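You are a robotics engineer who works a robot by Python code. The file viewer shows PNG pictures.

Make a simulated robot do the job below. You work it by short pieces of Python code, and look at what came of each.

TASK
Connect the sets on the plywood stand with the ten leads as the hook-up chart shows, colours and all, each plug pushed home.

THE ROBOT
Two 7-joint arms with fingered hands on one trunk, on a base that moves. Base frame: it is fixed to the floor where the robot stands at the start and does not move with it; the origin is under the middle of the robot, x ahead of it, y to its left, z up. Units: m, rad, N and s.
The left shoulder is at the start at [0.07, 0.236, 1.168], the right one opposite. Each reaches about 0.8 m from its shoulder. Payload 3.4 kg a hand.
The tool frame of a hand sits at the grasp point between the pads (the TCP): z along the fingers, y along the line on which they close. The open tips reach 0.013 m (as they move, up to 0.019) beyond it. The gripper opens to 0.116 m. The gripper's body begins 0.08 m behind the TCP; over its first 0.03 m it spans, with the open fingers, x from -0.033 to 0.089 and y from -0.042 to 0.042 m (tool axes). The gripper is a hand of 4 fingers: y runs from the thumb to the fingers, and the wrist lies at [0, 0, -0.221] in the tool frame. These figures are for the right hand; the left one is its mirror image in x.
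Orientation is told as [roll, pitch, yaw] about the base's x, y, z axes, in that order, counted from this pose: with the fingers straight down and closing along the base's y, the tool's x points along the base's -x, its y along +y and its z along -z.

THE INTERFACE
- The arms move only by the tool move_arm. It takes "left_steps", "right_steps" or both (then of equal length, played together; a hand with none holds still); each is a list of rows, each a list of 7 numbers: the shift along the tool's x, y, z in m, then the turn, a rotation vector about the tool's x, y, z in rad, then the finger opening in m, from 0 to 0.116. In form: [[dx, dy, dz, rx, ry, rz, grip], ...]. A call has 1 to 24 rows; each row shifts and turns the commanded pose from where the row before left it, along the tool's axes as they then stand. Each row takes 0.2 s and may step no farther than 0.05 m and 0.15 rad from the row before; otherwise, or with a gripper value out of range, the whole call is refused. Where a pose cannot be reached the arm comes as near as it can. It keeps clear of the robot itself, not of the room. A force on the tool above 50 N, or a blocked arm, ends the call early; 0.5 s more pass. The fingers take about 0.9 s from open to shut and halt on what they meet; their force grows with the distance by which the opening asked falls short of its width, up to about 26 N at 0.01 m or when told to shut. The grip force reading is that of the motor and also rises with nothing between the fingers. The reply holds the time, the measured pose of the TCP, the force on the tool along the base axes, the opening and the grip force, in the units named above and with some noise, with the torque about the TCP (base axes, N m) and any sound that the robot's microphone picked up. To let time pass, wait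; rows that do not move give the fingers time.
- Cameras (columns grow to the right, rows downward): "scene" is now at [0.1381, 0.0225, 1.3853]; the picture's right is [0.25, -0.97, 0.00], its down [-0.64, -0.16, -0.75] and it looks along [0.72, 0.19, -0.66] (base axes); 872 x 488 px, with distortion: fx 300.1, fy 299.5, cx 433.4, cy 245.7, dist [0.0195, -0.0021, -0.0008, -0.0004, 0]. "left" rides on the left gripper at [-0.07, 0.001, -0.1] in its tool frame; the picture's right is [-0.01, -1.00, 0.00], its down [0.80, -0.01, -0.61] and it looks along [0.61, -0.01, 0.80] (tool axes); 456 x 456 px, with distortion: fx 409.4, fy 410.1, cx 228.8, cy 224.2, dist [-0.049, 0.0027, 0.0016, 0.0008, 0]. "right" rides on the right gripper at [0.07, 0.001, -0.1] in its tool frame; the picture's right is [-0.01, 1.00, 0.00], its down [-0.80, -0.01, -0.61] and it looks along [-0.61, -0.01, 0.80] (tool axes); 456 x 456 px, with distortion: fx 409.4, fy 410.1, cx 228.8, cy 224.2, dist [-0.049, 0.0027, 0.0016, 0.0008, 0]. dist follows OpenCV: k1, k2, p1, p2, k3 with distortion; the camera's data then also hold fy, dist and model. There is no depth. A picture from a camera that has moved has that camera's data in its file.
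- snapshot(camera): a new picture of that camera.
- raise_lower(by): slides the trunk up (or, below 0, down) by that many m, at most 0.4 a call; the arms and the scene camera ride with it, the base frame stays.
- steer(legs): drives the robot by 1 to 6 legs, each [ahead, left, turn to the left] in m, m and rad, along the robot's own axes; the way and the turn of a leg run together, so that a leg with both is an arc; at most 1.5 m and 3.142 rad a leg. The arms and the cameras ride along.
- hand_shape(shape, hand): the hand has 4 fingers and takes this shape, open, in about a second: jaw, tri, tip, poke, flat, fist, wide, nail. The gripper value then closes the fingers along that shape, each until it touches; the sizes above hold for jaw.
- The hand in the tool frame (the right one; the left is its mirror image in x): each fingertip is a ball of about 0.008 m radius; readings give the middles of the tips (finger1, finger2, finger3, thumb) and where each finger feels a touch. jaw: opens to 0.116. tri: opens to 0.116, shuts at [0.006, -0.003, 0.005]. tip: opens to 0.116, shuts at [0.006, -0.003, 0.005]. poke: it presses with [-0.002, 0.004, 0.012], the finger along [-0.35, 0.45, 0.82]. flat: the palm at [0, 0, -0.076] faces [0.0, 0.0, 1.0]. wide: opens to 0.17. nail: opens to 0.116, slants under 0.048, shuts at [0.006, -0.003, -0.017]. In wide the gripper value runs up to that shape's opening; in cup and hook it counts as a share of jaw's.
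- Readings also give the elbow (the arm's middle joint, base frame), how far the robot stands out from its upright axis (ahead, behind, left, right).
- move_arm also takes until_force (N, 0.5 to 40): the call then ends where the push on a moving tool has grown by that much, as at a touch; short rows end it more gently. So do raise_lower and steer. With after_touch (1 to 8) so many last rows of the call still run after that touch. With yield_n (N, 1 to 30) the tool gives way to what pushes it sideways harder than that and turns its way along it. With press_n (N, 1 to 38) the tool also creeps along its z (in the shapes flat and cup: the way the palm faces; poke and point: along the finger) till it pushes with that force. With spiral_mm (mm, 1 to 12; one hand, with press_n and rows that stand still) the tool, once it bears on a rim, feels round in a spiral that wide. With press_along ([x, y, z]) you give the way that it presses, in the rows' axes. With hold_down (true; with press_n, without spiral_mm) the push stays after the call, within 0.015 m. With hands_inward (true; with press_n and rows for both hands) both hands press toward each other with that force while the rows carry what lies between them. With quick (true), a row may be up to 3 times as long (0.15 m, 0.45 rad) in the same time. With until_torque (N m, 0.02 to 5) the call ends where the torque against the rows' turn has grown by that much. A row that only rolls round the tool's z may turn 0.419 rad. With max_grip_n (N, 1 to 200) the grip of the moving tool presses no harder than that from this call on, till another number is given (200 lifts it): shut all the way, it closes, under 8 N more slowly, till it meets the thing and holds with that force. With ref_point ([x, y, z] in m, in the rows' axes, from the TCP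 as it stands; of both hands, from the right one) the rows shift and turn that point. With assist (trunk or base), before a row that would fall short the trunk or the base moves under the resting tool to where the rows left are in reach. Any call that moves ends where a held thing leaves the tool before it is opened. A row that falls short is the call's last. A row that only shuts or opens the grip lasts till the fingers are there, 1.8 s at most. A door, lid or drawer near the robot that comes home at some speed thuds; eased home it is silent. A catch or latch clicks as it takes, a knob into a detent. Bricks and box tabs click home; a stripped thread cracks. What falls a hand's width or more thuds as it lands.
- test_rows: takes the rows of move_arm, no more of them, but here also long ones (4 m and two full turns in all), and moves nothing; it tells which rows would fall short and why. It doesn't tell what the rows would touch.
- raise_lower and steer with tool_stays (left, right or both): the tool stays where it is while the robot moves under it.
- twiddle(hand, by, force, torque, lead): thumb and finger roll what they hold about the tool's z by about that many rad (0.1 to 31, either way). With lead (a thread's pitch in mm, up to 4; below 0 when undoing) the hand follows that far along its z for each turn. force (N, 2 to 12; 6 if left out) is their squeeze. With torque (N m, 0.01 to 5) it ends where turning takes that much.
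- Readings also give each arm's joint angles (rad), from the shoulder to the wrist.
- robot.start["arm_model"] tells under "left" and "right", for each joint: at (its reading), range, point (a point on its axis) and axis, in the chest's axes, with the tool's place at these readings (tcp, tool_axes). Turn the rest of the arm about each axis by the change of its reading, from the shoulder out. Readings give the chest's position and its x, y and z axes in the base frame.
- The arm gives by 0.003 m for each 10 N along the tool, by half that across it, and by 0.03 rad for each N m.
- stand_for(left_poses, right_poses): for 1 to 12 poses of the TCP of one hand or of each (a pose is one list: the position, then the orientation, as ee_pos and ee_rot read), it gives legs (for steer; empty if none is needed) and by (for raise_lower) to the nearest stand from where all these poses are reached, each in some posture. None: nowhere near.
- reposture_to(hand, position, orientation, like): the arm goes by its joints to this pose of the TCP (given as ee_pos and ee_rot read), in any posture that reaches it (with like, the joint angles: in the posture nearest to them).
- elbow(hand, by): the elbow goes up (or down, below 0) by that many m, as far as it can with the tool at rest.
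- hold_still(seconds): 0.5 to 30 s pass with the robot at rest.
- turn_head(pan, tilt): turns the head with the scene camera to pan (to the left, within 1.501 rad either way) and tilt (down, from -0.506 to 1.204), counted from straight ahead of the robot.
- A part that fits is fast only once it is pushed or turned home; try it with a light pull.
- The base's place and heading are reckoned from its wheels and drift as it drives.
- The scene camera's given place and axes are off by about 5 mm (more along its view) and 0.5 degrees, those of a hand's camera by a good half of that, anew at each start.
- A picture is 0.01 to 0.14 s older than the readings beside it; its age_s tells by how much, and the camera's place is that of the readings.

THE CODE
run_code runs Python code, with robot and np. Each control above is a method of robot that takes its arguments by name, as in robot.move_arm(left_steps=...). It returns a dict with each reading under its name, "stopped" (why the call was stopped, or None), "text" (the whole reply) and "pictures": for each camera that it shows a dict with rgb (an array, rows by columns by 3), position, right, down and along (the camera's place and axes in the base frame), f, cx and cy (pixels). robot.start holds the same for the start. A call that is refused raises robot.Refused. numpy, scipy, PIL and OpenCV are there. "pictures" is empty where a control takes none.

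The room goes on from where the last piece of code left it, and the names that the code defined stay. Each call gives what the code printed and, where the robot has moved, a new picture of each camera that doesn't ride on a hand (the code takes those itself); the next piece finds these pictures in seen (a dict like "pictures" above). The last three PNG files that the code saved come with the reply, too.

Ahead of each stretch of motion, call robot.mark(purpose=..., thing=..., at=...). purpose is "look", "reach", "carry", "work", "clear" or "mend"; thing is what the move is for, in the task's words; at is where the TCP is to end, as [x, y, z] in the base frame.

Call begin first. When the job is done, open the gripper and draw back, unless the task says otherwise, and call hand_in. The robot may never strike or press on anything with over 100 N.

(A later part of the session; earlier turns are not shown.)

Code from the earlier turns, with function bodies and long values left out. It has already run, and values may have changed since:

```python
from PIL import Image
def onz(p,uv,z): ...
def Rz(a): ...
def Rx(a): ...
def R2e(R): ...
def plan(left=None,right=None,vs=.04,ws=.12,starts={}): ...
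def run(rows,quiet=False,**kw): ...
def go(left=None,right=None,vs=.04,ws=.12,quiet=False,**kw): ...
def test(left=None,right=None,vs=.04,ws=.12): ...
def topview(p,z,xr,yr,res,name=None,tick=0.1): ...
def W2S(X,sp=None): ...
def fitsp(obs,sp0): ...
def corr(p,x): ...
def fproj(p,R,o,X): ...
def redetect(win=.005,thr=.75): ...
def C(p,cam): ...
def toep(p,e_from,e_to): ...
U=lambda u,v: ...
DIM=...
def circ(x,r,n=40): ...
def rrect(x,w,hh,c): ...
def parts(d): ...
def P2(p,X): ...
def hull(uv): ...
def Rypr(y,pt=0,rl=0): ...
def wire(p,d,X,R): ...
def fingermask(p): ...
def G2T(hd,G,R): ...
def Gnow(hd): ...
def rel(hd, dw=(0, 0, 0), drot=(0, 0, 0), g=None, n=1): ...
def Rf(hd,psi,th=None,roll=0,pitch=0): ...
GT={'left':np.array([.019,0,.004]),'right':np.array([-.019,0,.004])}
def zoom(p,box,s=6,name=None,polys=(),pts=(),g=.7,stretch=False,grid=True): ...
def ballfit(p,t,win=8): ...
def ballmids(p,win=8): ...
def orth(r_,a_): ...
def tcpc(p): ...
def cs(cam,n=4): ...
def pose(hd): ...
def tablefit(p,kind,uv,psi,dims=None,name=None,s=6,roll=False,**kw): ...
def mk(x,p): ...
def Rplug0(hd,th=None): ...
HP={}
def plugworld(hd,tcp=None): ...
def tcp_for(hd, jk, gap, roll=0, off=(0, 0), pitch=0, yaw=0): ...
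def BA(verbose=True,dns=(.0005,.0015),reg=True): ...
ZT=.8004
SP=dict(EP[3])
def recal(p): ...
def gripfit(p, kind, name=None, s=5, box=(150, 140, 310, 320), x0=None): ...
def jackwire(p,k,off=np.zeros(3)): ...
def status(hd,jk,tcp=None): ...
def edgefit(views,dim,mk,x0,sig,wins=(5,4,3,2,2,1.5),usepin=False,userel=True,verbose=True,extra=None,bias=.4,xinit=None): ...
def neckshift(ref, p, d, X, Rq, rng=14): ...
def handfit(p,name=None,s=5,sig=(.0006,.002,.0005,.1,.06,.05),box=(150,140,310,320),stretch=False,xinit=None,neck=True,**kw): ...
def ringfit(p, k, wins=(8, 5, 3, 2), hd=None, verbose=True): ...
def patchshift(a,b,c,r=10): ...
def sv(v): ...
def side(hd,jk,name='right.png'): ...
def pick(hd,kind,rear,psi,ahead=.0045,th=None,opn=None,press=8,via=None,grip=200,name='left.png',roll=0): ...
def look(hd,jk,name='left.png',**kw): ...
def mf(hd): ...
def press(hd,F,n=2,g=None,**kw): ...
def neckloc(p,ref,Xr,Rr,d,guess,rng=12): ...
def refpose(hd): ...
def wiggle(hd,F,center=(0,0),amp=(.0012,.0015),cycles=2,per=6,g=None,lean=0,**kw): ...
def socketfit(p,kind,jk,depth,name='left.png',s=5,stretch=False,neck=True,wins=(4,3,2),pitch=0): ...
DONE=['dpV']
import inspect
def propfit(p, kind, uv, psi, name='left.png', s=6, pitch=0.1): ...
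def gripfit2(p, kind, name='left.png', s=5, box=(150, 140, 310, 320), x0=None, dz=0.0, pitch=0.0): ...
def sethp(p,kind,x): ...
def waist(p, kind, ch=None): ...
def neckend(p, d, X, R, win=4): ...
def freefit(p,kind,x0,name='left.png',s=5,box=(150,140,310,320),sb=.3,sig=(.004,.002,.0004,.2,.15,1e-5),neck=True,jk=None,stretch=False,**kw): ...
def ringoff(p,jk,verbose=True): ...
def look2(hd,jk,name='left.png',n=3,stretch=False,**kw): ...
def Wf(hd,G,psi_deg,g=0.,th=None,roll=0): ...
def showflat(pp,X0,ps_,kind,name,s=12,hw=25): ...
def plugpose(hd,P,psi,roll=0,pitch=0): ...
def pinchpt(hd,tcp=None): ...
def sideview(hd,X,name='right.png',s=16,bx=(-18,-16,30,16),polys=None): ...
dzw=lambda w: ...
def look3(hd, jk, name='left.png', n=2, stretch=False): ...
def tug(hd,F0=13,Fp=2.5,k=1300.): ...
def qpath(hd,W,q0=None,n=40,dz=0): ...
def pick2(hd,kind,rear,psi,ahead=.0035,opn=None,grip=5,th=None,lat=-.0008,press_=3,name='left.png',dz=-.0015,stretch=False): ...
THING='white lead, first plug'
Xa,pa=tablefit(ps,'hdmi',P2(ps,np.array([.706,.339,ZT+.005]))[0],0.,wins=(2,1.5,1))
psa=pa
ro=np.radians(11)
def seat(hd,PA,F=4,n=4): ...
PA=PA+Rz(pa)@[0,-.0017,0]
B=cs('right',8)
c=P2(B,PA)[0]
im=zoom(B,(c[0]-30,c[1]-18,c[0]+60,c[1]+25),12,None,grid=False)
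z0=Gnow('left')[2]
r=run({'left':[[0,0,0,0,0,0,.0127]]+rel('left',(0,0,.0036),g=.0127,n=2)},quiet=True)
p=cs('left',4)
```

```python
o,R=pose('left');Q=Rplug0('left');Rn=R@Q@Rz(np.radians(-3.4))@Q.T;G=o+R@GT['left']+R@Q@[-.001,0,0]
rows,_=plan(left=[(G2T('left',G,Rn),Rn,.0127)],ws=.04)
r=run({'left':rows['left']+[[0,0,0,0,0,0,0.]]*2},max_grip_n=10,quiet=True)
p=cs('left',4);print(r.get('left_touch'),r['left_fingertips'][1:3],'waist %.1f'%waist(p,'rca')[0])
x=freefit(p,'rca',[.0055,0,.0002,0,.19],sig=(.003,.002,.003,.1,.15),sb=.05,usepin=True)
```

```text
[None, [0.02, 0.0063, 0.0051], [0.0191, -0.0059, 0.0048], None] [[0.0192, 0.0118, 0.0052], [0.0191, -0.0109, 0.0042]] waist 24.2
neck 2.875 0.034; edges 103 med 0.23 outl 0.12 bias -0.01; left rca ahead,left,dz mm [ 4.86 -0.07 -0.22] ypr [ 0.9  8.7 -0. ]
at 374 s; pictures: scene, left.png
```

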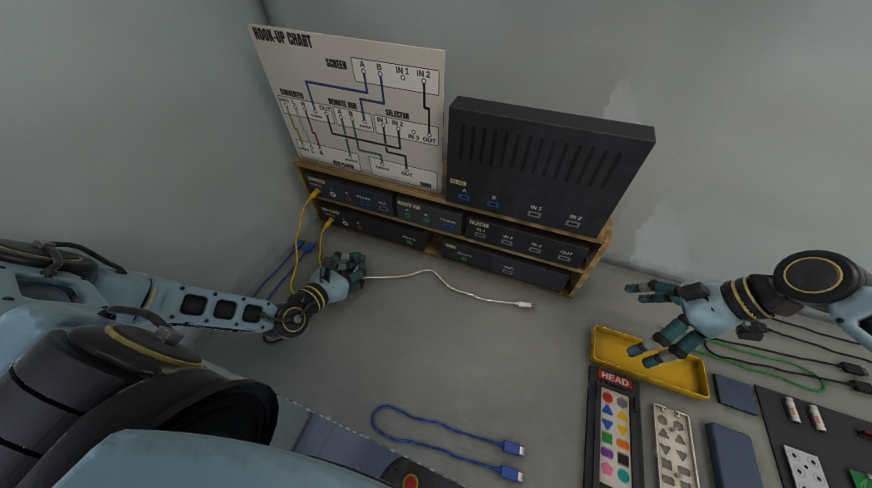

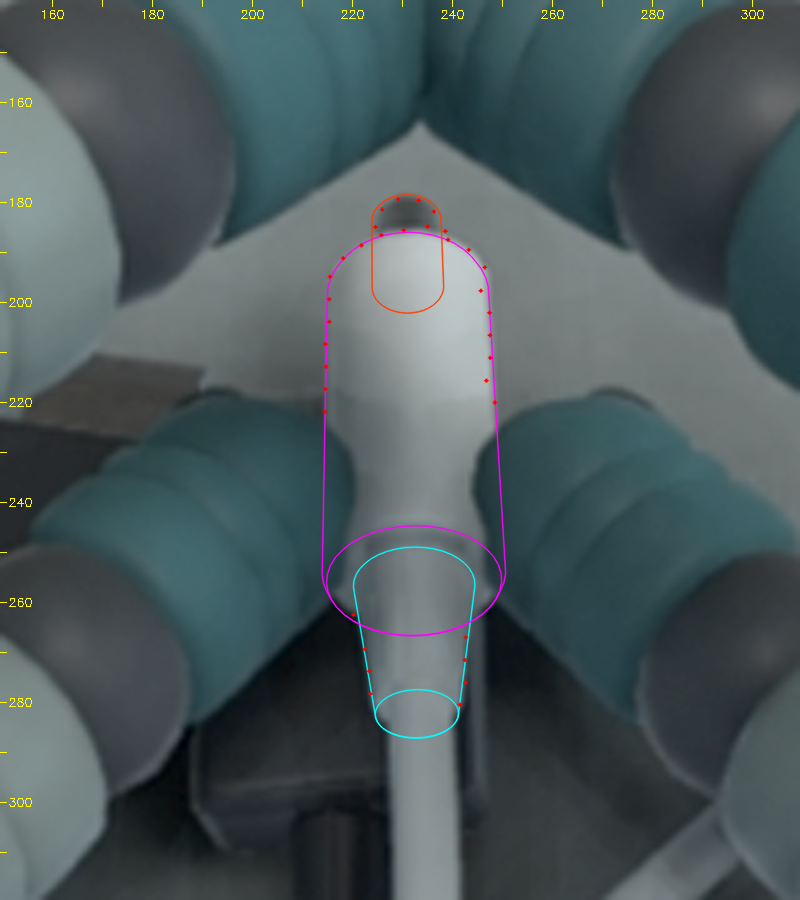

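```python
x[2]=-.0003;sethp(p,'rca',x);RO=np.radians(14)
pt,Rt=tcp_for('left','dpL',.007,roll=RO)
robot.mark(purpose='carry',thing='white lead, first plug to disc player L',at=pt.tolist())
o,R=pose('left')
W=[(o+[0,.004,.025],R,0.),(pt+sv([-.025,-.02,.012]),Rt,0.),(pt,Rt,0.)]
r=go(left=W,vs=.02,ws=.08)
p,e,dd=look3('left','dpL');side('left','dpL')
```

```text
t=376.3 stopped=None
 l p=[0.7806, 0.4374, 0.8551] e=[0.979, -1.271, -0.898] F=[-0.6, -0.1, -0.1] gap=0.0028 gf=10.0 elb=[0.3751, 0.4193, 1.1339] q=[0.28, 1.32, -1.18, 1.46, -1.4, -0.77, -2.08]
 r p=[0.7889, -0.2617, 0.9216] e=[0.004, -0.523, 1.656] F=[-0.6, 0.6, 1.1] gap=0.1159 gf=0.1 elb=[0.5302, -0.5056, 1.1656] q=[1.25, 0.91, -1.44, 1.45, 1.89, -1.22, -2.8]
  >> left_touch: [-, [0.0191, 0.0057, 0.0043], [0.019, -0.0061, 0.0049], -] | left joints allow a turn about the tool's z of: [0.873, -5.061]
waist 23.7; tip-jack mm (in,left,up) [-7.27  2.17 -1.36] ypr [-0.2  0.3 14.1]
ring shift px [-0.99  1.8 ] n 22 med 0.21
  by ring [-6.68  1.67 -1.04]  if touching: up=-6.60
at 376 s; pictures: scene, left.png, right.png
```

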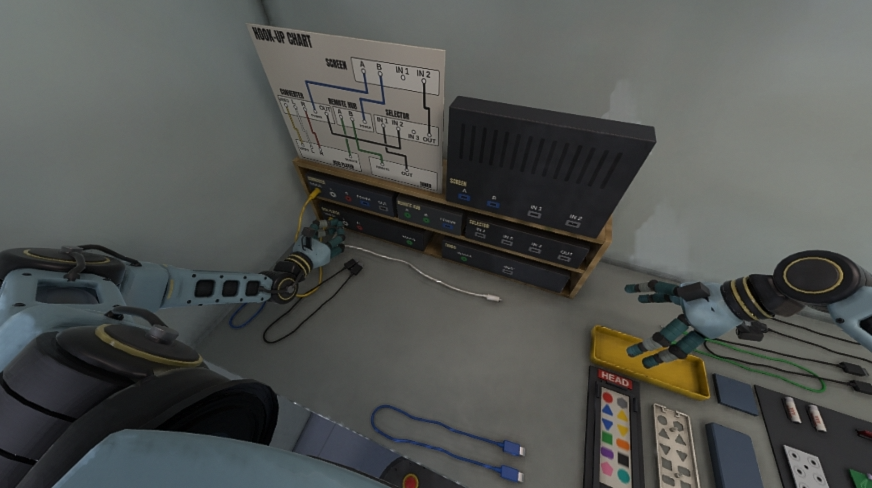

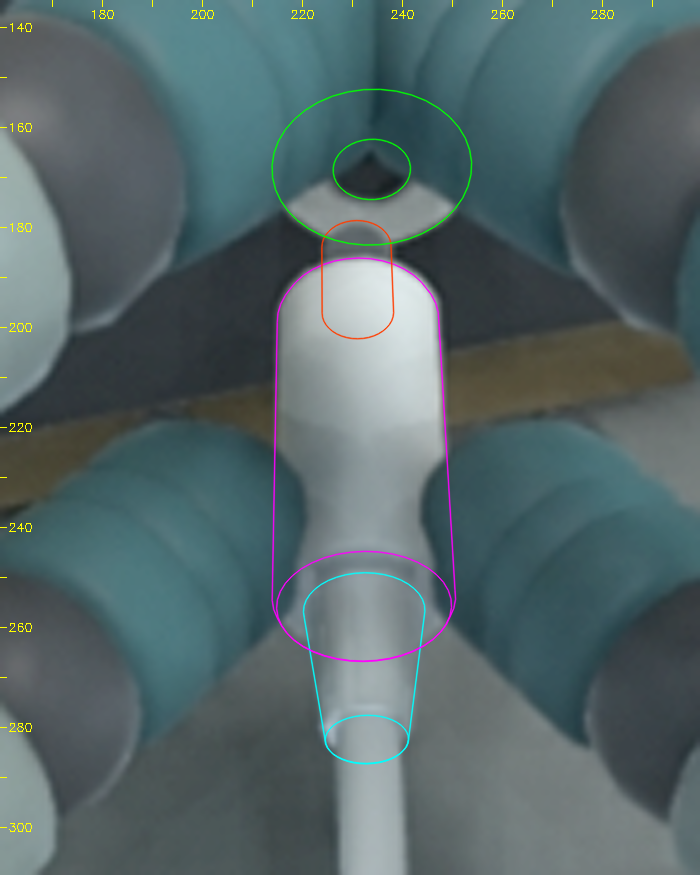

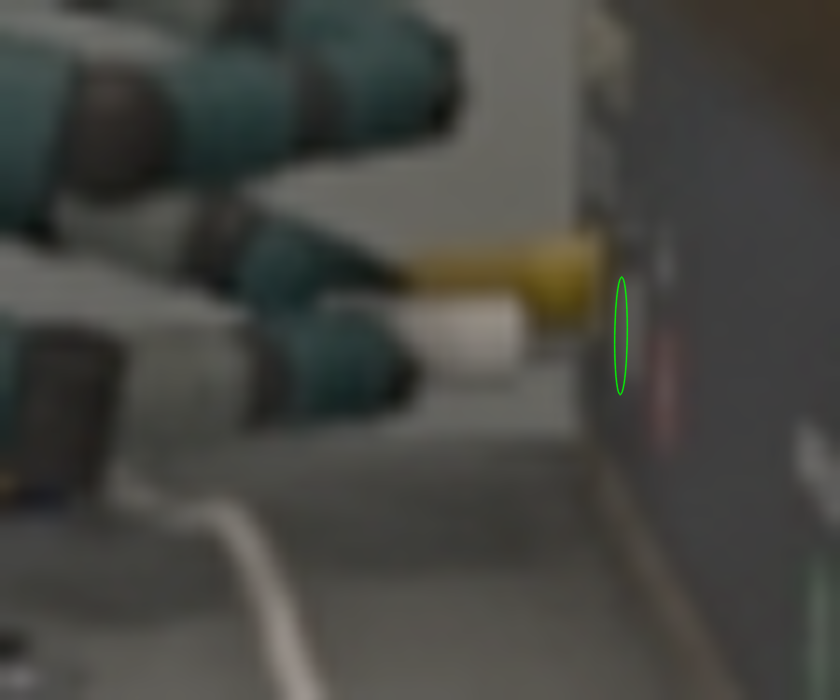

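```python
def refit(p,name=None,sz=.0002,**kw):
    hd=p['cam'];H=HP[hd];x=freefit(p,H['kind'],H['f'],sig=(.002,.002,sz,.1,.08,1e-5 if 'R' in DIM[H['kind']] else .05),name=name,**kw);sethp(p,H['kind'],x);return x
def near(hd,jk,gap,roll,dd,off=(0,0),**kw):
    pt,Rt=tcp_for(hd,jk,gap,roll=roll,off=off,**kw);pt=pt+sv(dd)
    return go(**{hd:[(pt,Rt,0.)]},vs=.004,ws=.03,quiet=True)
x=refit(p,'a.png')
robot.mark(purpose='work',thing='white lead, first plug into disc player L',at=tcp_for('left','dpL',-.0085,roll=RO)[0].tolist())
r=near('left','dpL',.002,RO,dd*.6)
p,e,dd=look3('left','dpL')
```

```text
neck -0.875 0.051; edges 84 med 0.22 outl 0.06 bias 0.01; left rca ahead,left,dz mm [ 4.22 -0.09 -0.3 ] ypr [ 0.9 10.  -0. ]
waist 23.7; tip-jack mm (in,left,up) [-1.9  -1.92 -0.74] ypr [ 0.1 -0.  14.3]
ring shift px [2.81 1.31] n 36 med 0.24
  by ring [-1.35 -0.9  -0.25]  if touching: up=-1.38
at 377 s; pictures: scene, a.png, left.png
```

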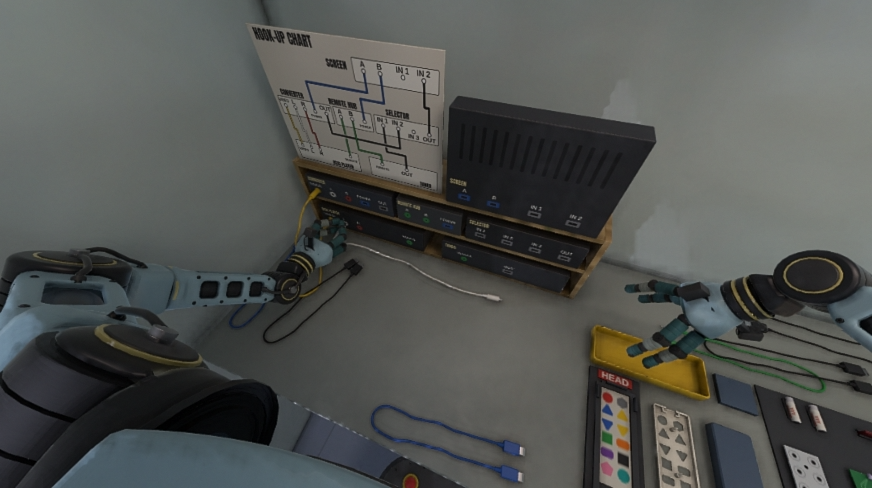

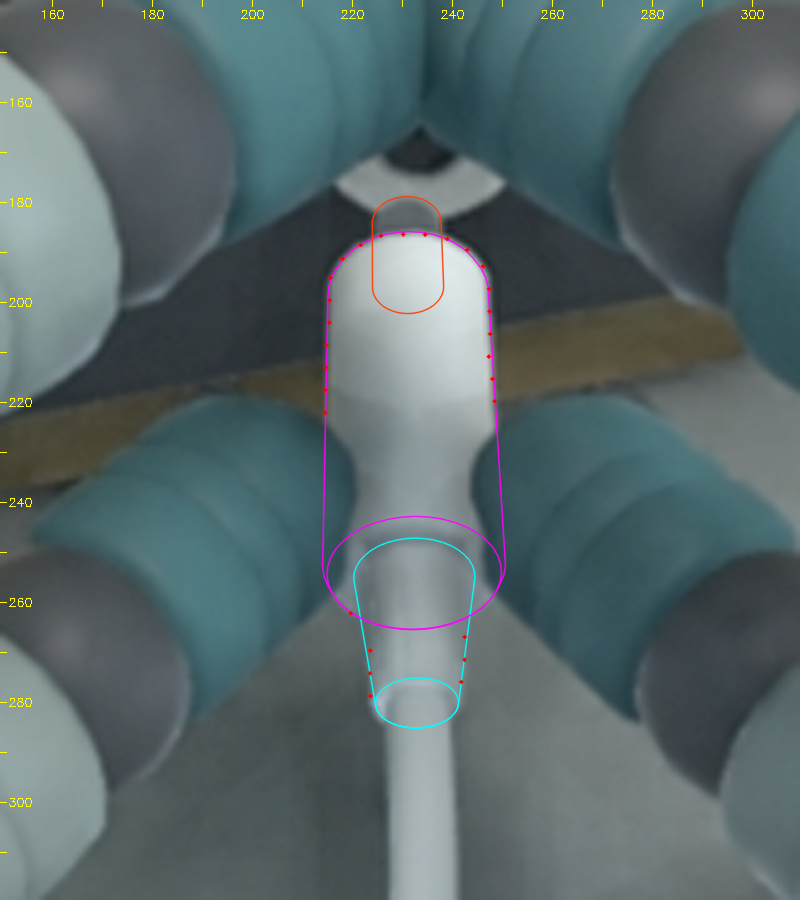

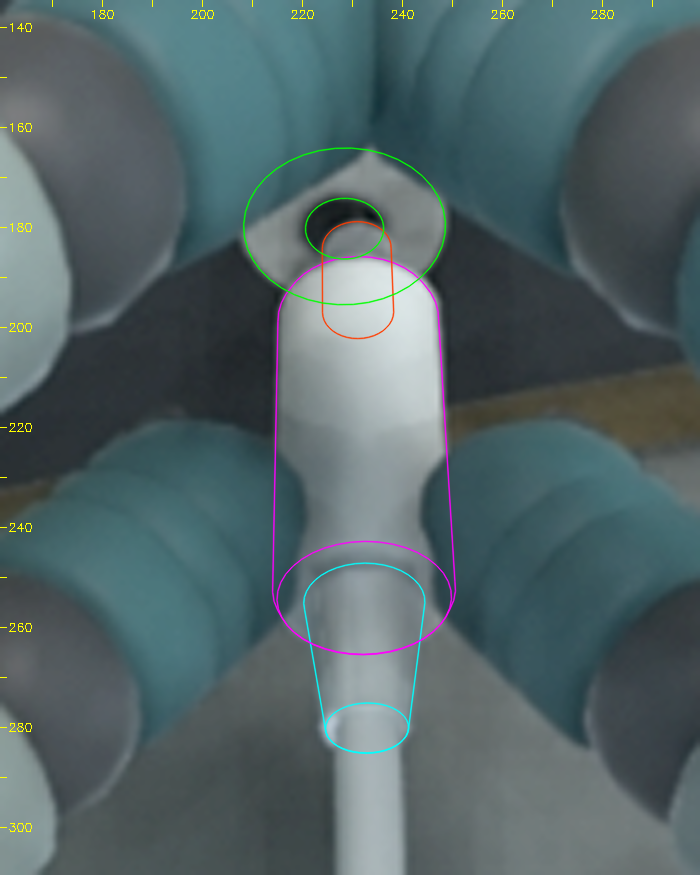

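```python
def easein(hd,e,F=3,depth=.0075,up=.0003):
    rows=rel(hd,sv([.0003,-e[1],-e[2]+up]))+rel(hd,sv([depth-e[0]-.001,0,0]),n=5)
    r=run({hd:rows},until_force=F,quiet=True);return r
r=easein('left',e)
p,e,dd=look3('left','dpL')
```

```text
t=379.1 stopped=stopped in row 6 (left hand): the force on the tool changed by as much as was asked; the commanded pose now lies on the row's line, as far along as the tool got
 l p=[0.7881, 0.4365, 0.8556] e=[1.053, -1.284, -0.966] F=[-1.7, -0.5, -0.5] gap=0.0028 gf=9.8 elb=[0.3764, 0.4156, 1.1263] q=[0.29, 1.29, -1.18, 1.42, -1.42, -0.78, -2.07]
 r p=[0.7891, -0.2617, 0.9214] e=[0.006, -0.523, 1.656] F=[-0.3, -1.3, -0.2] gap=0.1159 gf=0.0 elb=[0.5302, -0.5056, 1.1656] q=[1.25, 0.91, -1.44, 1.45, 1.89, -1.22, -2.8]
  >> left_touch: [-, [0.0203, 0.0058, 0.0043], [0.019, -0.0067, 0.005], -] | left joints allow a turn about the tool's z of: [0.873, -5.061] | stopped in row 6 (left hand): the force on the tool changed by as much as was asked; the commanded pose now lies on the row's line, as far along as the tool got
waist 23.4; tip-jack mm (in,left,up) [1.69 1.95 0.3 ] ypr [ 0.1 -0.  14.2]
ring shift px [-1.92  1.31] n 53 med 0.25
  by ring [2.07 1.14 0.45]  if touching: up=2.24
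at 379 s; pictures: scene, left.png
```

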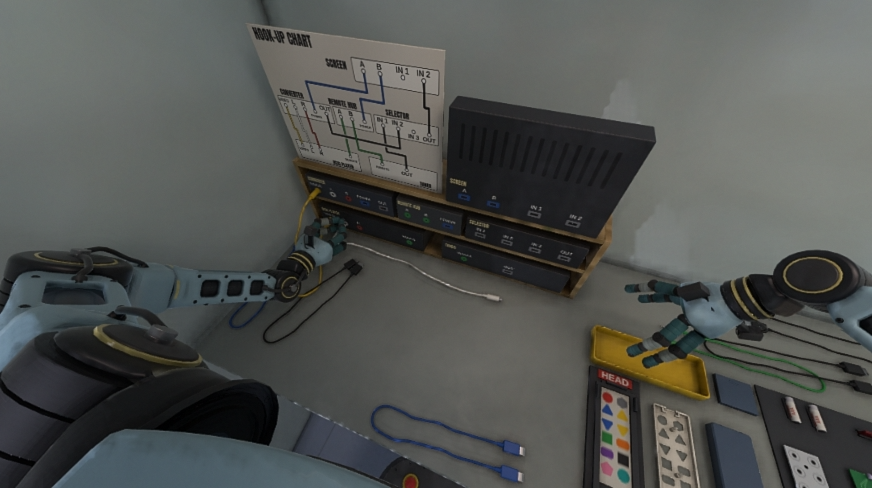

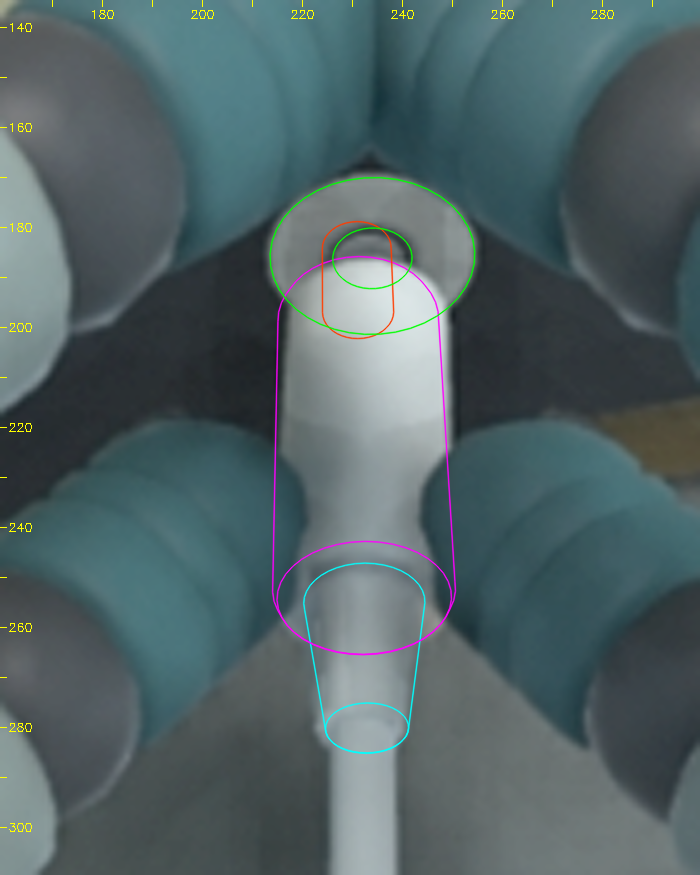

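```python
r=run({'left':rel('left',sv([0,-.0012,-.0003]),g=0.)},max_grip_n=200,quiet=True)
r=wiggle('left',11,amp=(.001,.001),cycles=1)
p,e,dd=look3('left','dpL')
```

```text
t=381.6 stopped=None
 l p=[0.7925, 0.4363, 0.8556] e=[1.037, -1.28, -0.953] F=[-9.5, 0.1, 0.7] gap=0.0030 gf=25.7 elb=[0.3785, 0.4182, 1.1256] q=[0.3, 1.28, -1.17, 1.42, -1.42, -0.76, -2.08]
 r p=[0.7877, -0.263, 0.9224] e=[0.004, -0.523, 1.656] F=[0.0, 0.2, -0.3] gap=0.1159 gf=0.1 elb=[0.5278, -0.5052, 1.1647] q=[1.25, 0.9, -1.44, 1.45, 1.89, -1.22, -2.81]
  >> left_touch: [-, [0.0189, 0.0064, 0.0052], [0.0183, -0.0058, 0.0047], -] | left joints allow a turn about the tool's z of: [0.873, -5.061]
waist 18.8; tip-jack mm (in,left,up) [ 3.92 -1.55 -0.07] ypr [ 0.1  0.4 14.2]
ring shift px [2.46 1.29] n 68 med 0.50
  by ring [ 4.46 -0.68  0.36]  if touching: up=4.36
at 382 s; pictures: scene, left.png
```

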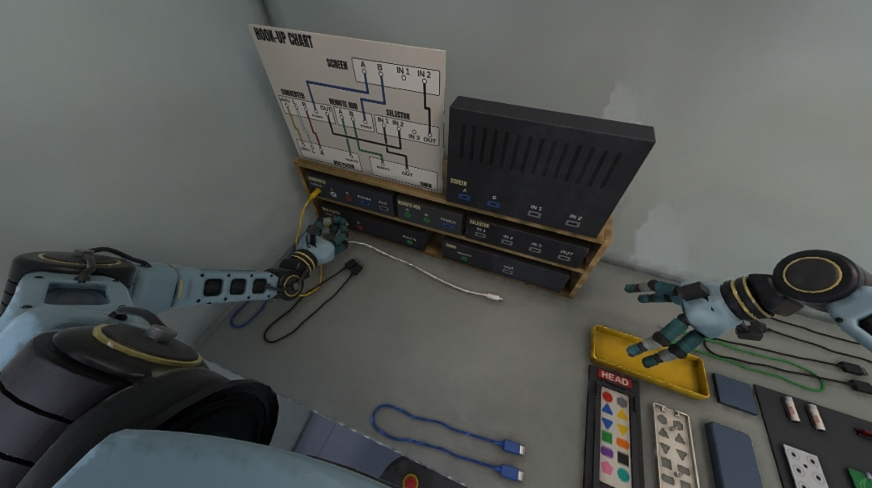

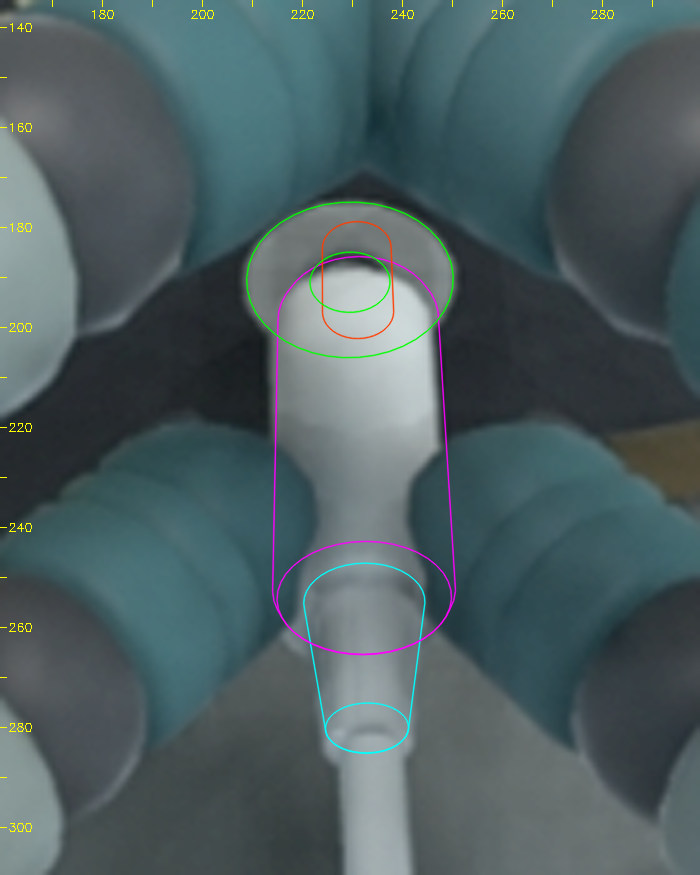

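```python
def drivehome(hd,F=13,center=(0,0),amp=(.0009,.0009),maxc=3):
    for i in range(maxc):
        r=wiggle(hd,F,center=center if i==0 else (0,0),amp=amp,cycles=1,quiet=True)
        print(r['t'],r[hd+'_wrist_force'],np.round(W2S(Gnow(hd))*1e3,1),r.get('heard'),r['stopped'])
        if 'snap' in str(r.get('heard')) or 'click' in str(r.get('heard')) or r['stopped']: break
    return r
r=drivehome('left',13,center=(.0005,-.0002),maxc=2)
p,e,dd=look3('left','dpL')
```

```text
383.4 [-8.8, -1.3, 1.0] [-24.6 195.5 838. ] None None
385.2 [-11.6, -1.2, 2.6] [-24.4 196.6 838.5] snap None
waist 18.8; tip-jack mm (in,left,up) [ 8.55 -0.57  1.59] ypr [ 0.1  0.5 14.2]
ring shift px [-0.08 -1.73] n 71 med 0.47
  by ring [ 7.94 -0.51  1.26]  if touching: up=8.78
at 385 s; pictures: scene, left.png
```

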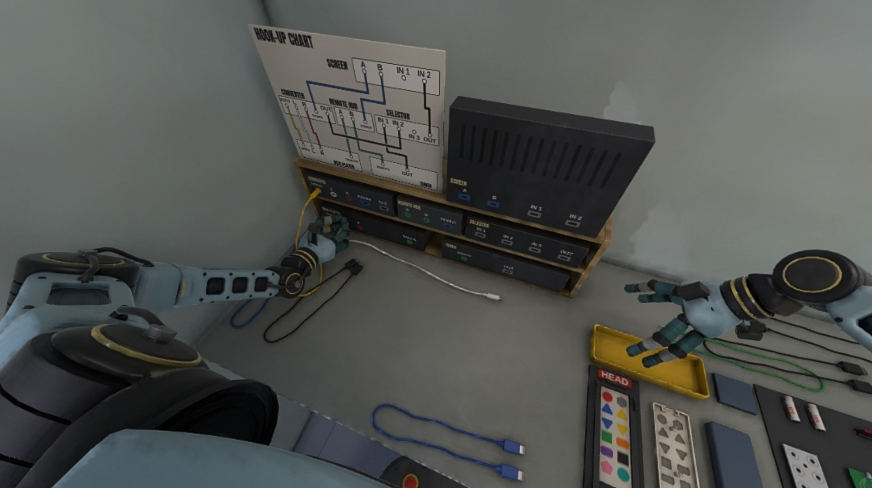

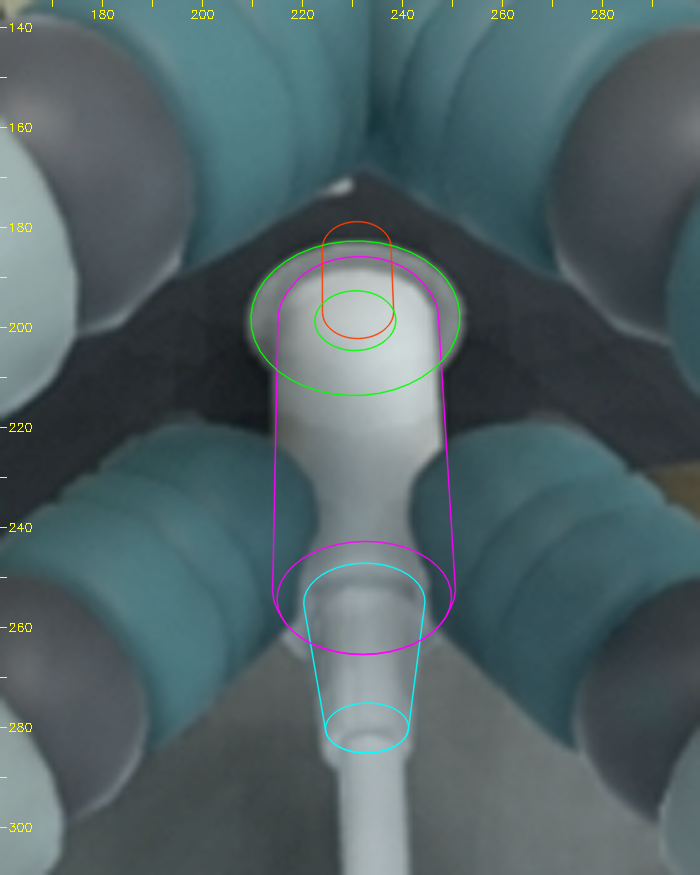

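```python
def finish(hd,jk,F0=12,opn=None,name='left.png',stretch=False):
    k=HP[hd]['kind'];d=DIM[k];opn=opn or 2*d.get('R',d.get('W'))+.008
    r=run({hd:rel(hd,sv([-(F0*.00062+.0016),0,0]),n=3)+[[0,0,0,0,0,0,0.]]*2},quiet=True)
    f=Rz(-SP['yaw'])@np.array(r.get(hd+'_mean force',r[hd+'_wrist_force']));print('pull (in,left,up) N',np.round(f,1),r.get('heard'))
    if f[0]<1:
        r=run({hd:rel(hd,sv([-(2.5-f[0])*.0005,0,0]))+[[0,0,0,0,0,0,0.]]*2},quiet=True)
        f=Rz(-SP['yaw'])@np.array(r.get(hd+'_mean force',r[hd+'_wrist_force']));print('pull (in,left,up) N',np.round(f,1),r.get('heard'))
    robot.mark(purpose='clear',thing=THING,at=(pose(hd)[0]+sv([-.04,0,.03])).tolist())
    r=run({hd:[[0,0,0,0,0,0,opn]]},quiet=True);print(r.get('heard'),r['t'])
    p=cs(hd,4);g,x=socketfit(p,k,jk,d['Lp'],name=name,neck=False,wins=(2.5,2),stretch=stretch);HP.pop(hd);return p
p=finish('left','dpL',11.6);DONE.append('dpL')
ps=cs('scene',8);topview(ps,ZT+.003,(.50,.92),(-.20,.58),.0008,'top.png',tick=.05);
```

```text
pull (in,left,up) N [1.5 1.  1. ] None
None 387.3
edges 129 med 0.17 outl 0.05 bias 0.10; ring [-2.5896 -0.4674] DEPTH 8.23 of 8.5 yaw 0.7 pitch -0.6
  G from rear face (ahead,left,up) mm [ 1.76 -0.03  1.23]  G from socket axis [-27.22  -0.23   0.95]
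at 387 s; pictures: scene, left.png, top.png
```

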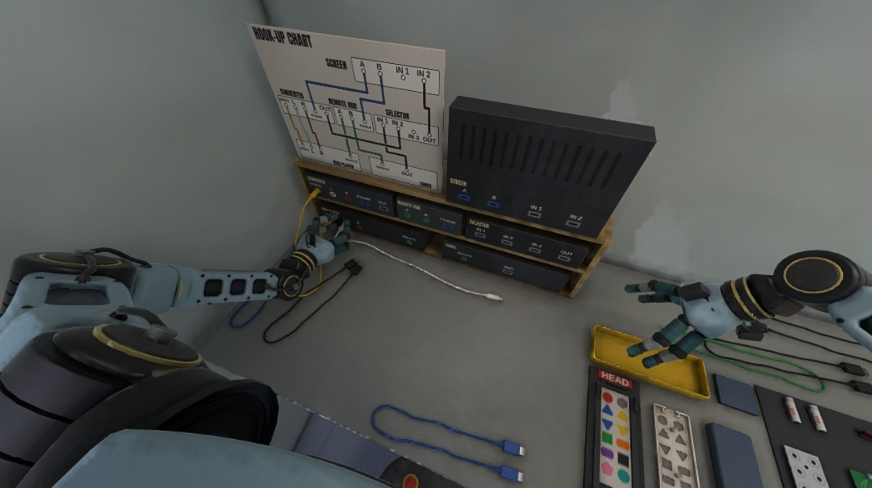

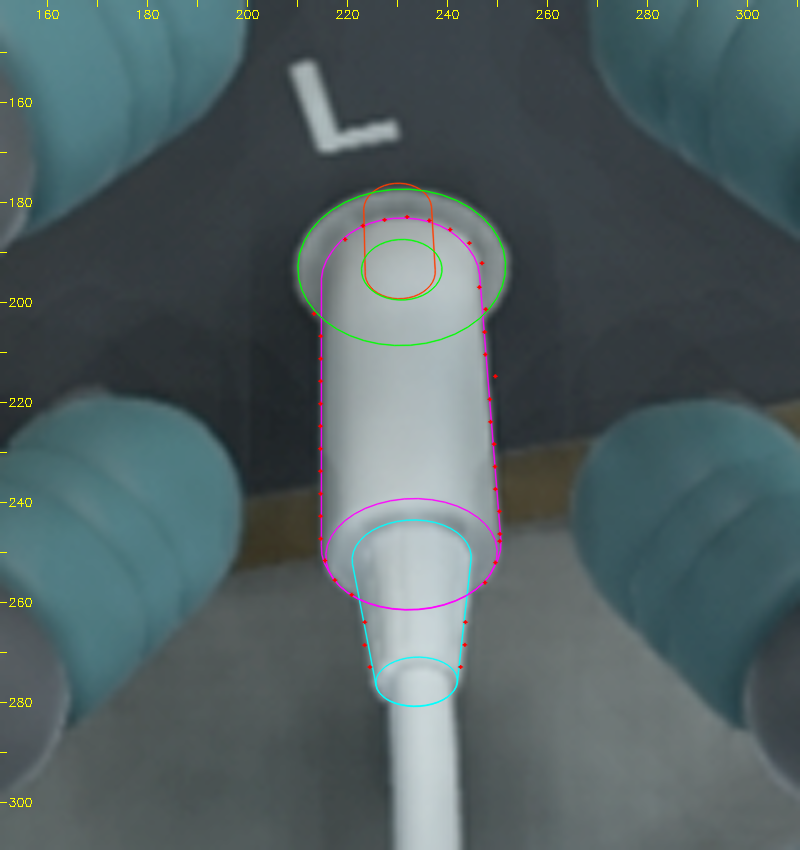

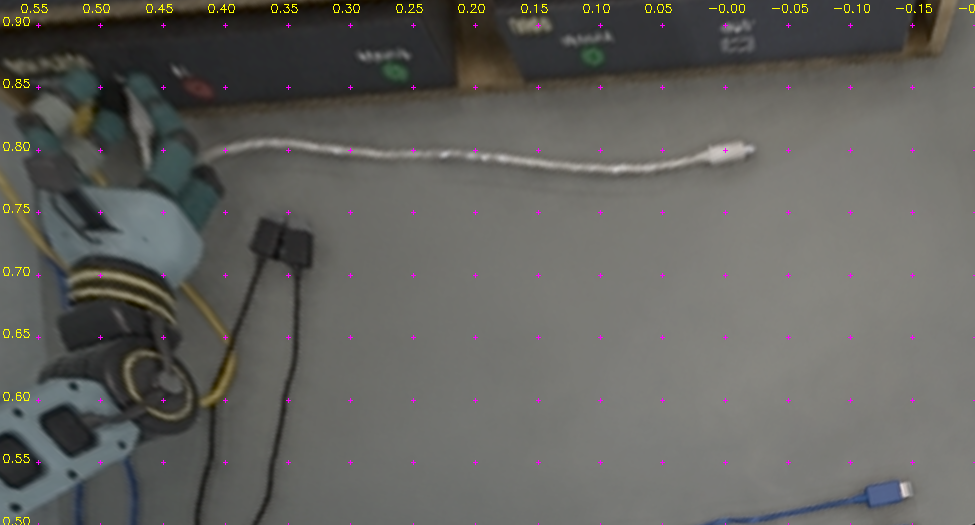

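```python
THING='white lead, second plug'
B=cs('right',4);rear,psi=tablefit(B,'rca',P2(B,np.array([.794,.011,ZT+.006]))[0],np.radians(-78));pd=np.degrees(psi)
def hover(hd,rear,psi,opn=.02,th=None): return Wf(hd,rear+Rz(psi)@[-.008,0,0]+[0,0,ZT+.03-rear[2]],np.degrees(psi),opn,th)
G=Gnow('left');W=[Wf('left',G+[-.02,-.003,.04],3,.02,78,10),Wf('left',[.72,.33,.92],-15,.02),Wf('left',[.755,.13,.875],-62,.02),hover('left',rear,psi)]
robot.mark(purpose='reach',thing=THING,at=W[-1][0].tolist())
r=go(left=W,vs=.035)
p=cs('left',4);rear,psi=tablefit(p,'rca',P2(p,rear)[0],psi,name='left.png',usepin=True)
```

```text
edges 30 med 0.19 outl 0.00 bias -0.33; rca rear [0.7953 0.0156 0.8065] psi -79.9
t=391.6 stopped=None
 l p=[0.7944, 0.0186, 0.8503] e=[0.005, -1.26, -1.399] F=[0.8, 0.2, 0.7] gap=0.0206 gf=0.0 elb=[0.5599, 0.3098, 1.1404] q=[1.28, 0.64, -2.19, 1.15, -2.7, -0.87, -0.83]
 r p=[0.7893, -0.2639, 0.9221] e=[0.002, -0.523, 1.657] F=[0.3, 0.0, -0.1] gap=0.1159 gf=0.0 elb=[0.5259, -0.5113, 1.1673] q=[1.25, 0.91, -1.44, 1.46, 1.89, -1.21, -2.8]
  >> left joints allow a turn about the tool's z of: [2.269, -4.014]
edges 145 med 0.30 outl 0.10 bias -0.44; rca rear [0.7946 0.0124 0.8065] psi -80.6
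at 392 s; pictures: scene, left.png
```

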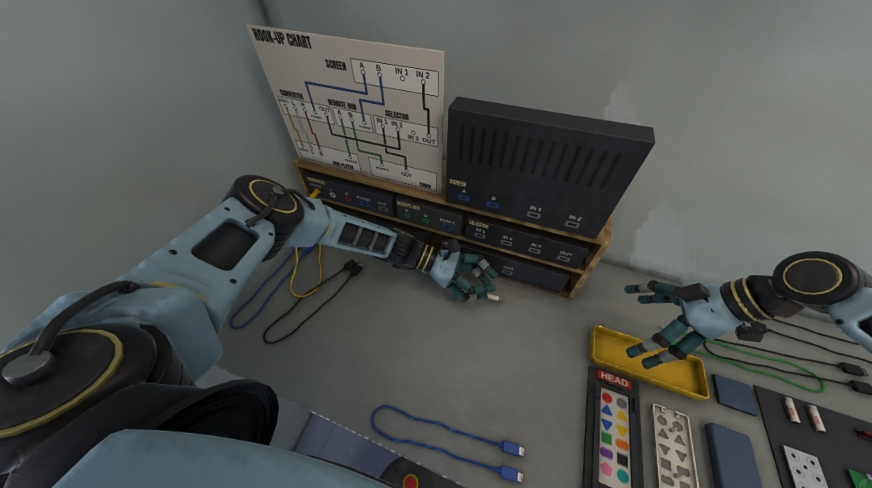

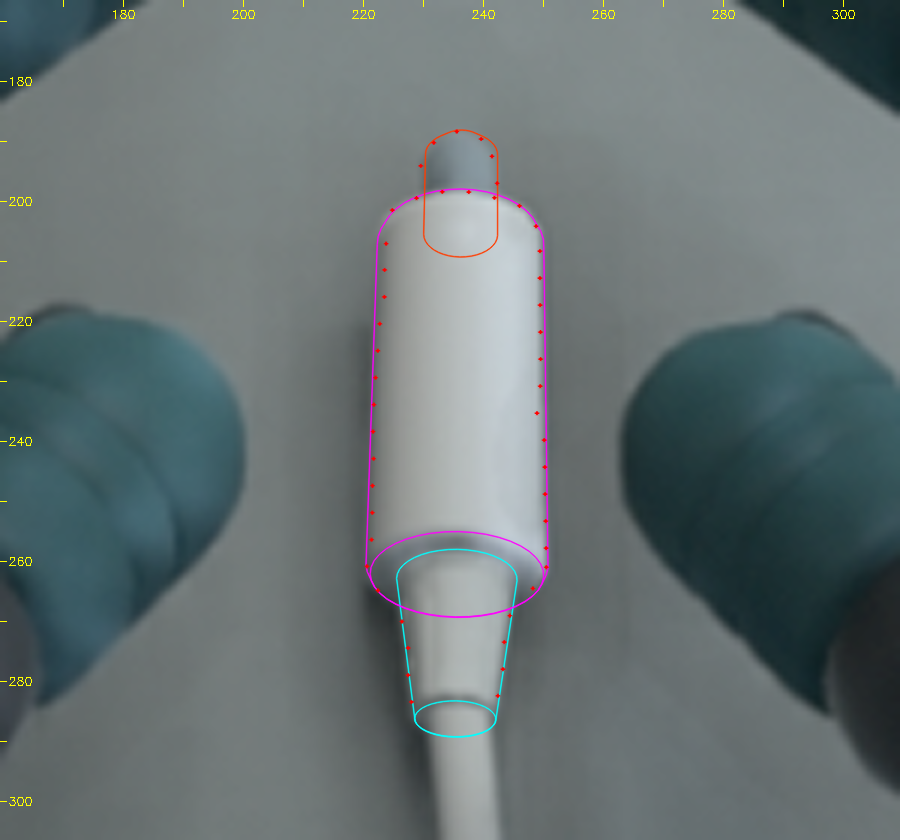

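```python
src=inspect.getsource(pick2).replace("r[hd+'_touch']","r.get(hd+'_touch')");exec(src)
p=pick2('left','rca',rear,psi,name='a.png')
assert abs(HP['left']['f'][3])<.08 and .001<HP['left']['f'][0]<.008
G=Gnow('left');pd=np.degrees(psi);b=plugpose('left',PA+[0,0,.010],psa,ro)
W=[Wf('left',G+[-.012,.008,.03],pd),Wf('left',[.70,.07,.86],-62),Wf('left',[.615,.19,.865],-30),Wf('left',[.63,.305,.855],0,roll=6),(*b,0.)]
robot.mark(purpose='carry',thing=THING+' (seating it in the fingers)',at=b[0].tolist())
t=test(left=W)
r=go(left=W,vs=.03,ws=.1)
p=cs('left',4);print(waist(p,'rca'));x=refit(p)
Xa2=Xa+Rz(pa)@[0,-.0016,0];showflat(p,Xa2,pa,'hdmi','left.png',5,90);print(np.round((PA-pinchpt('left',p['tcp']))*1e3,1))
```

```text
off [1.8 0.3 0. ] G [0.7958 0.0093 0.8087] [0.7, -0.7, 2.4] [None, [0.0203, 0.0068, 0.0072], [0.0198, -0.0079, 0.0054], None] [[-0.0185, 0.0068, 0.004], [0.0191, 0.012, 0.0047], [0.0189, -0.0127, 0.005], [-0.0194, -0.0071, 0.0036]] 395.6
waist 28.7
neck -1.875 -0.167; edges 113 med 0.32 outl 0.11 bias -0.08; left rca ahead,left,dz mm [ 2.23  0.19 -1.9 ] ypr [-1.3  0.9  0. ]
17 rows: every row is in reach
left fingertips at the last pose, as now bent (base frame): [[0.731, 0.332, 0.865], [0.721, 0.345, 0.83], [0.721, 0.321, 0.826], [0.731, 0.319, 0.862]]
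t=400.6 stopped=None
 l p=[0.7212, 0.3287, 0.8491] e=[0.582, -1.22, -0.548] F=[-0.7, -0.6, 0.7] gap=0.0027 gf=5.4 elb=[0.3838, 0.4305, 1.1658] q=[0.88, 1.42, -1.99, 1.91, -1.06, -0.97, -2.4]
 r p=[0.7894, -0.2634, 0.9223] e=[0.002, -0.523, 1.657] F=[-0.3, -0.4, -0.8] gap=0.1159 gf=0.0 elb=[0.5247, -0.5075, 1.1646] q=[1.25, 0.91, -1.44, 1.45, 1.89, -1.22, -2.8]
  >> left_touch: [-, [0.0191, 0.0057, 0.0048], [0.0198, -0.0061, 0.0056], -] | left joints allow a turn about the tool's z of: [0.524, -5.411]
(np.float64(24.585423787434905), np.float64(231.9817174275716))
neck -3.25 -0.079; edges 91 med 0.30 outl 0.05 bias 0.02; left rca ahead,left,dz mm [ 3.31  0.07 -1.91] ypr [-2.   5.1  0. ]
[  0.1   0.2 -11.2]
at 401 s; pictures: scene, a.png, left.png
```

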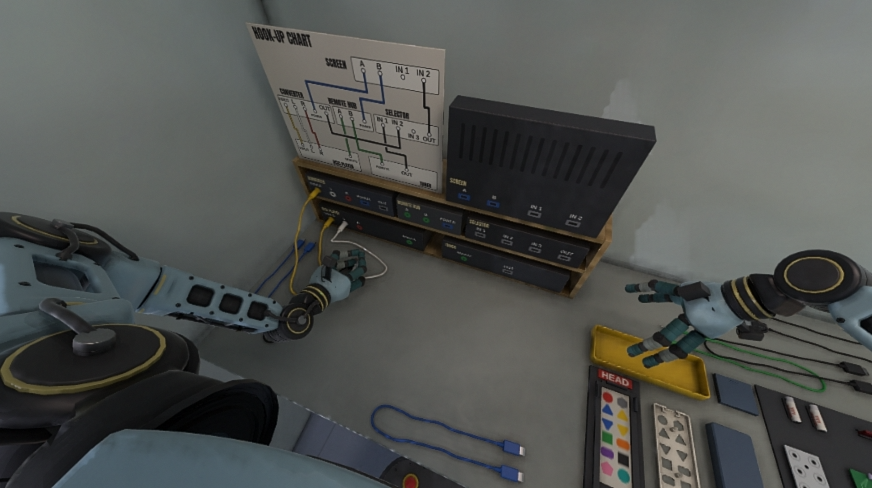

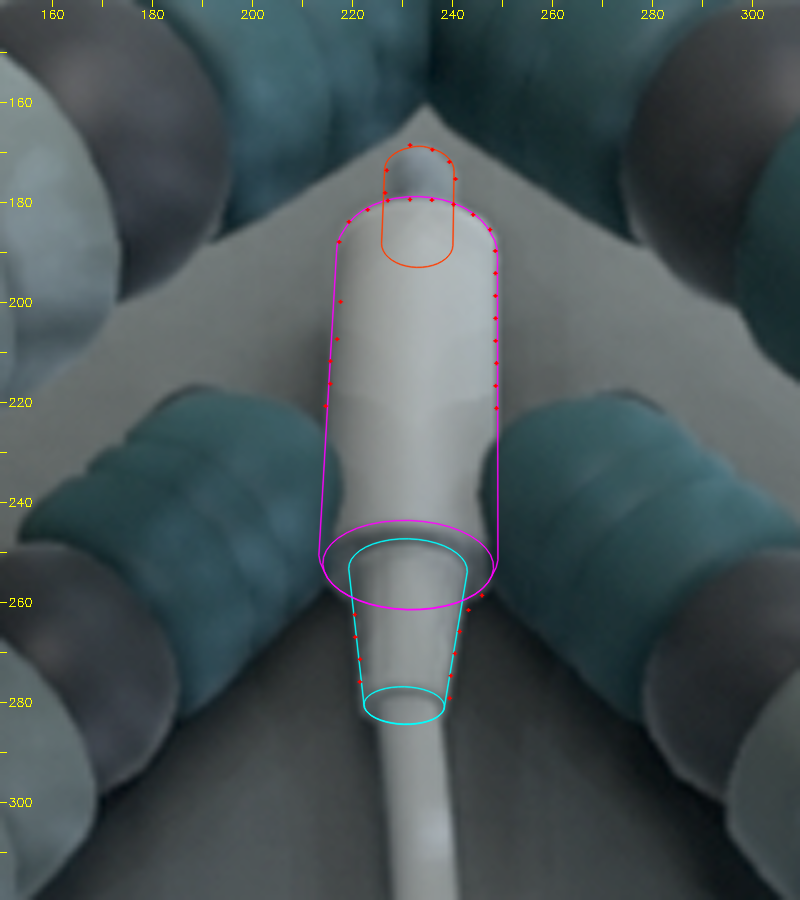

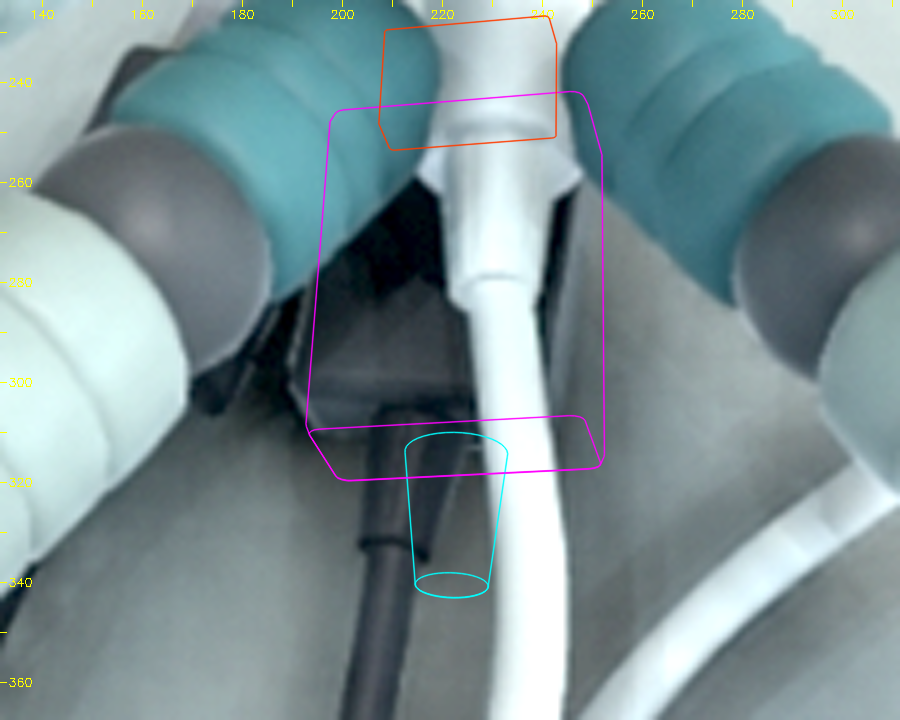

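```python
zt=ZT+.0103
c1,c2_,c3,c4=[onz(p,uv,zt) for uv in[(190,298),(241,301.5),(246.3,263),(193.5,281)]];print(c1,c2_,c3,c4,np.linalg.norm(c1-c2_))
pa2=np.arctan2(*(c3-c2_)[1::-1]);print(np.degrees(pa2),np.degrees(np.arctan2(*(c1-c2_)[1::-1]))-90)
pa2=np.radians(-7.5)
PA=c2_+Rz(pa2)@[.013,.003,0];PA[2]=ZT+.0164;psa=pa2
def seat2(hd,PA,psa,ro,slack=None,name='left.png'):
    H=HP[hd];d=DIM[H['kind']];f=H['f'].copy();w=2*d['R']
    R=Rz(psa)@Rx(ro)@Rz(-f[3]*0)@Rplug0(hd).T
    t=H['t']+H['R'][:,0]*f[0];T=PA-R@t
    r=go(**{hd:[(T+[0,0,.004],R,0.),(T+[0,0,.0003],R,0.)]},vs=.005,ws=.04,quiet=True)
    e=PA-pinchpt(hd);print('left',np.round(e*1e3,1),r[hd+'_wrist_force'],end=' ')
    G=Gnow(hd);g=slack or w-.0026
    r=run({hd:[[0,0,0,0,0,0,g]]+rel(hd,(0,0,PA[2]-G[2]),g=g,n=2)},quiet=True)
    p=cs(hd,4);print('G',Gnow(hd),r[hd+'_wrist_force'],r.get(hd+'_touch'),r['t'])
    x=freefit(p,H['kind'],[f[0],0,0,0,.03],sig=(.003,.002,.003,.1,.15),sb=.05,usepin=True,name=name);return p,x
p,x=seat2('left',PA,psa,ro)
```

```text
[0.7113 0.3505 0.8107] [0.7085 0.3314 0.8107] [0.7242 0.3292 0.8107] [0.7183 0.3496 0.8107] 0.01936096877783061
-7.900481472722666 -8.485807743053755
left [0.1 0.5 1.3] [0.2, 0.6, 4.1] G [0.7218 0.3329 0.8155] [0.7, -0.4, 0.6] None 403.6
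neck -3.375 -0.020; edges 83 med 0.19 outl 0.07 bias 0.00; left rca ahead,left,dz mm [ 3.28 -0.84  0.77] ypr [ 6.6  8.3 -0. ]
at 404 s; pictures: scene, left.png
```

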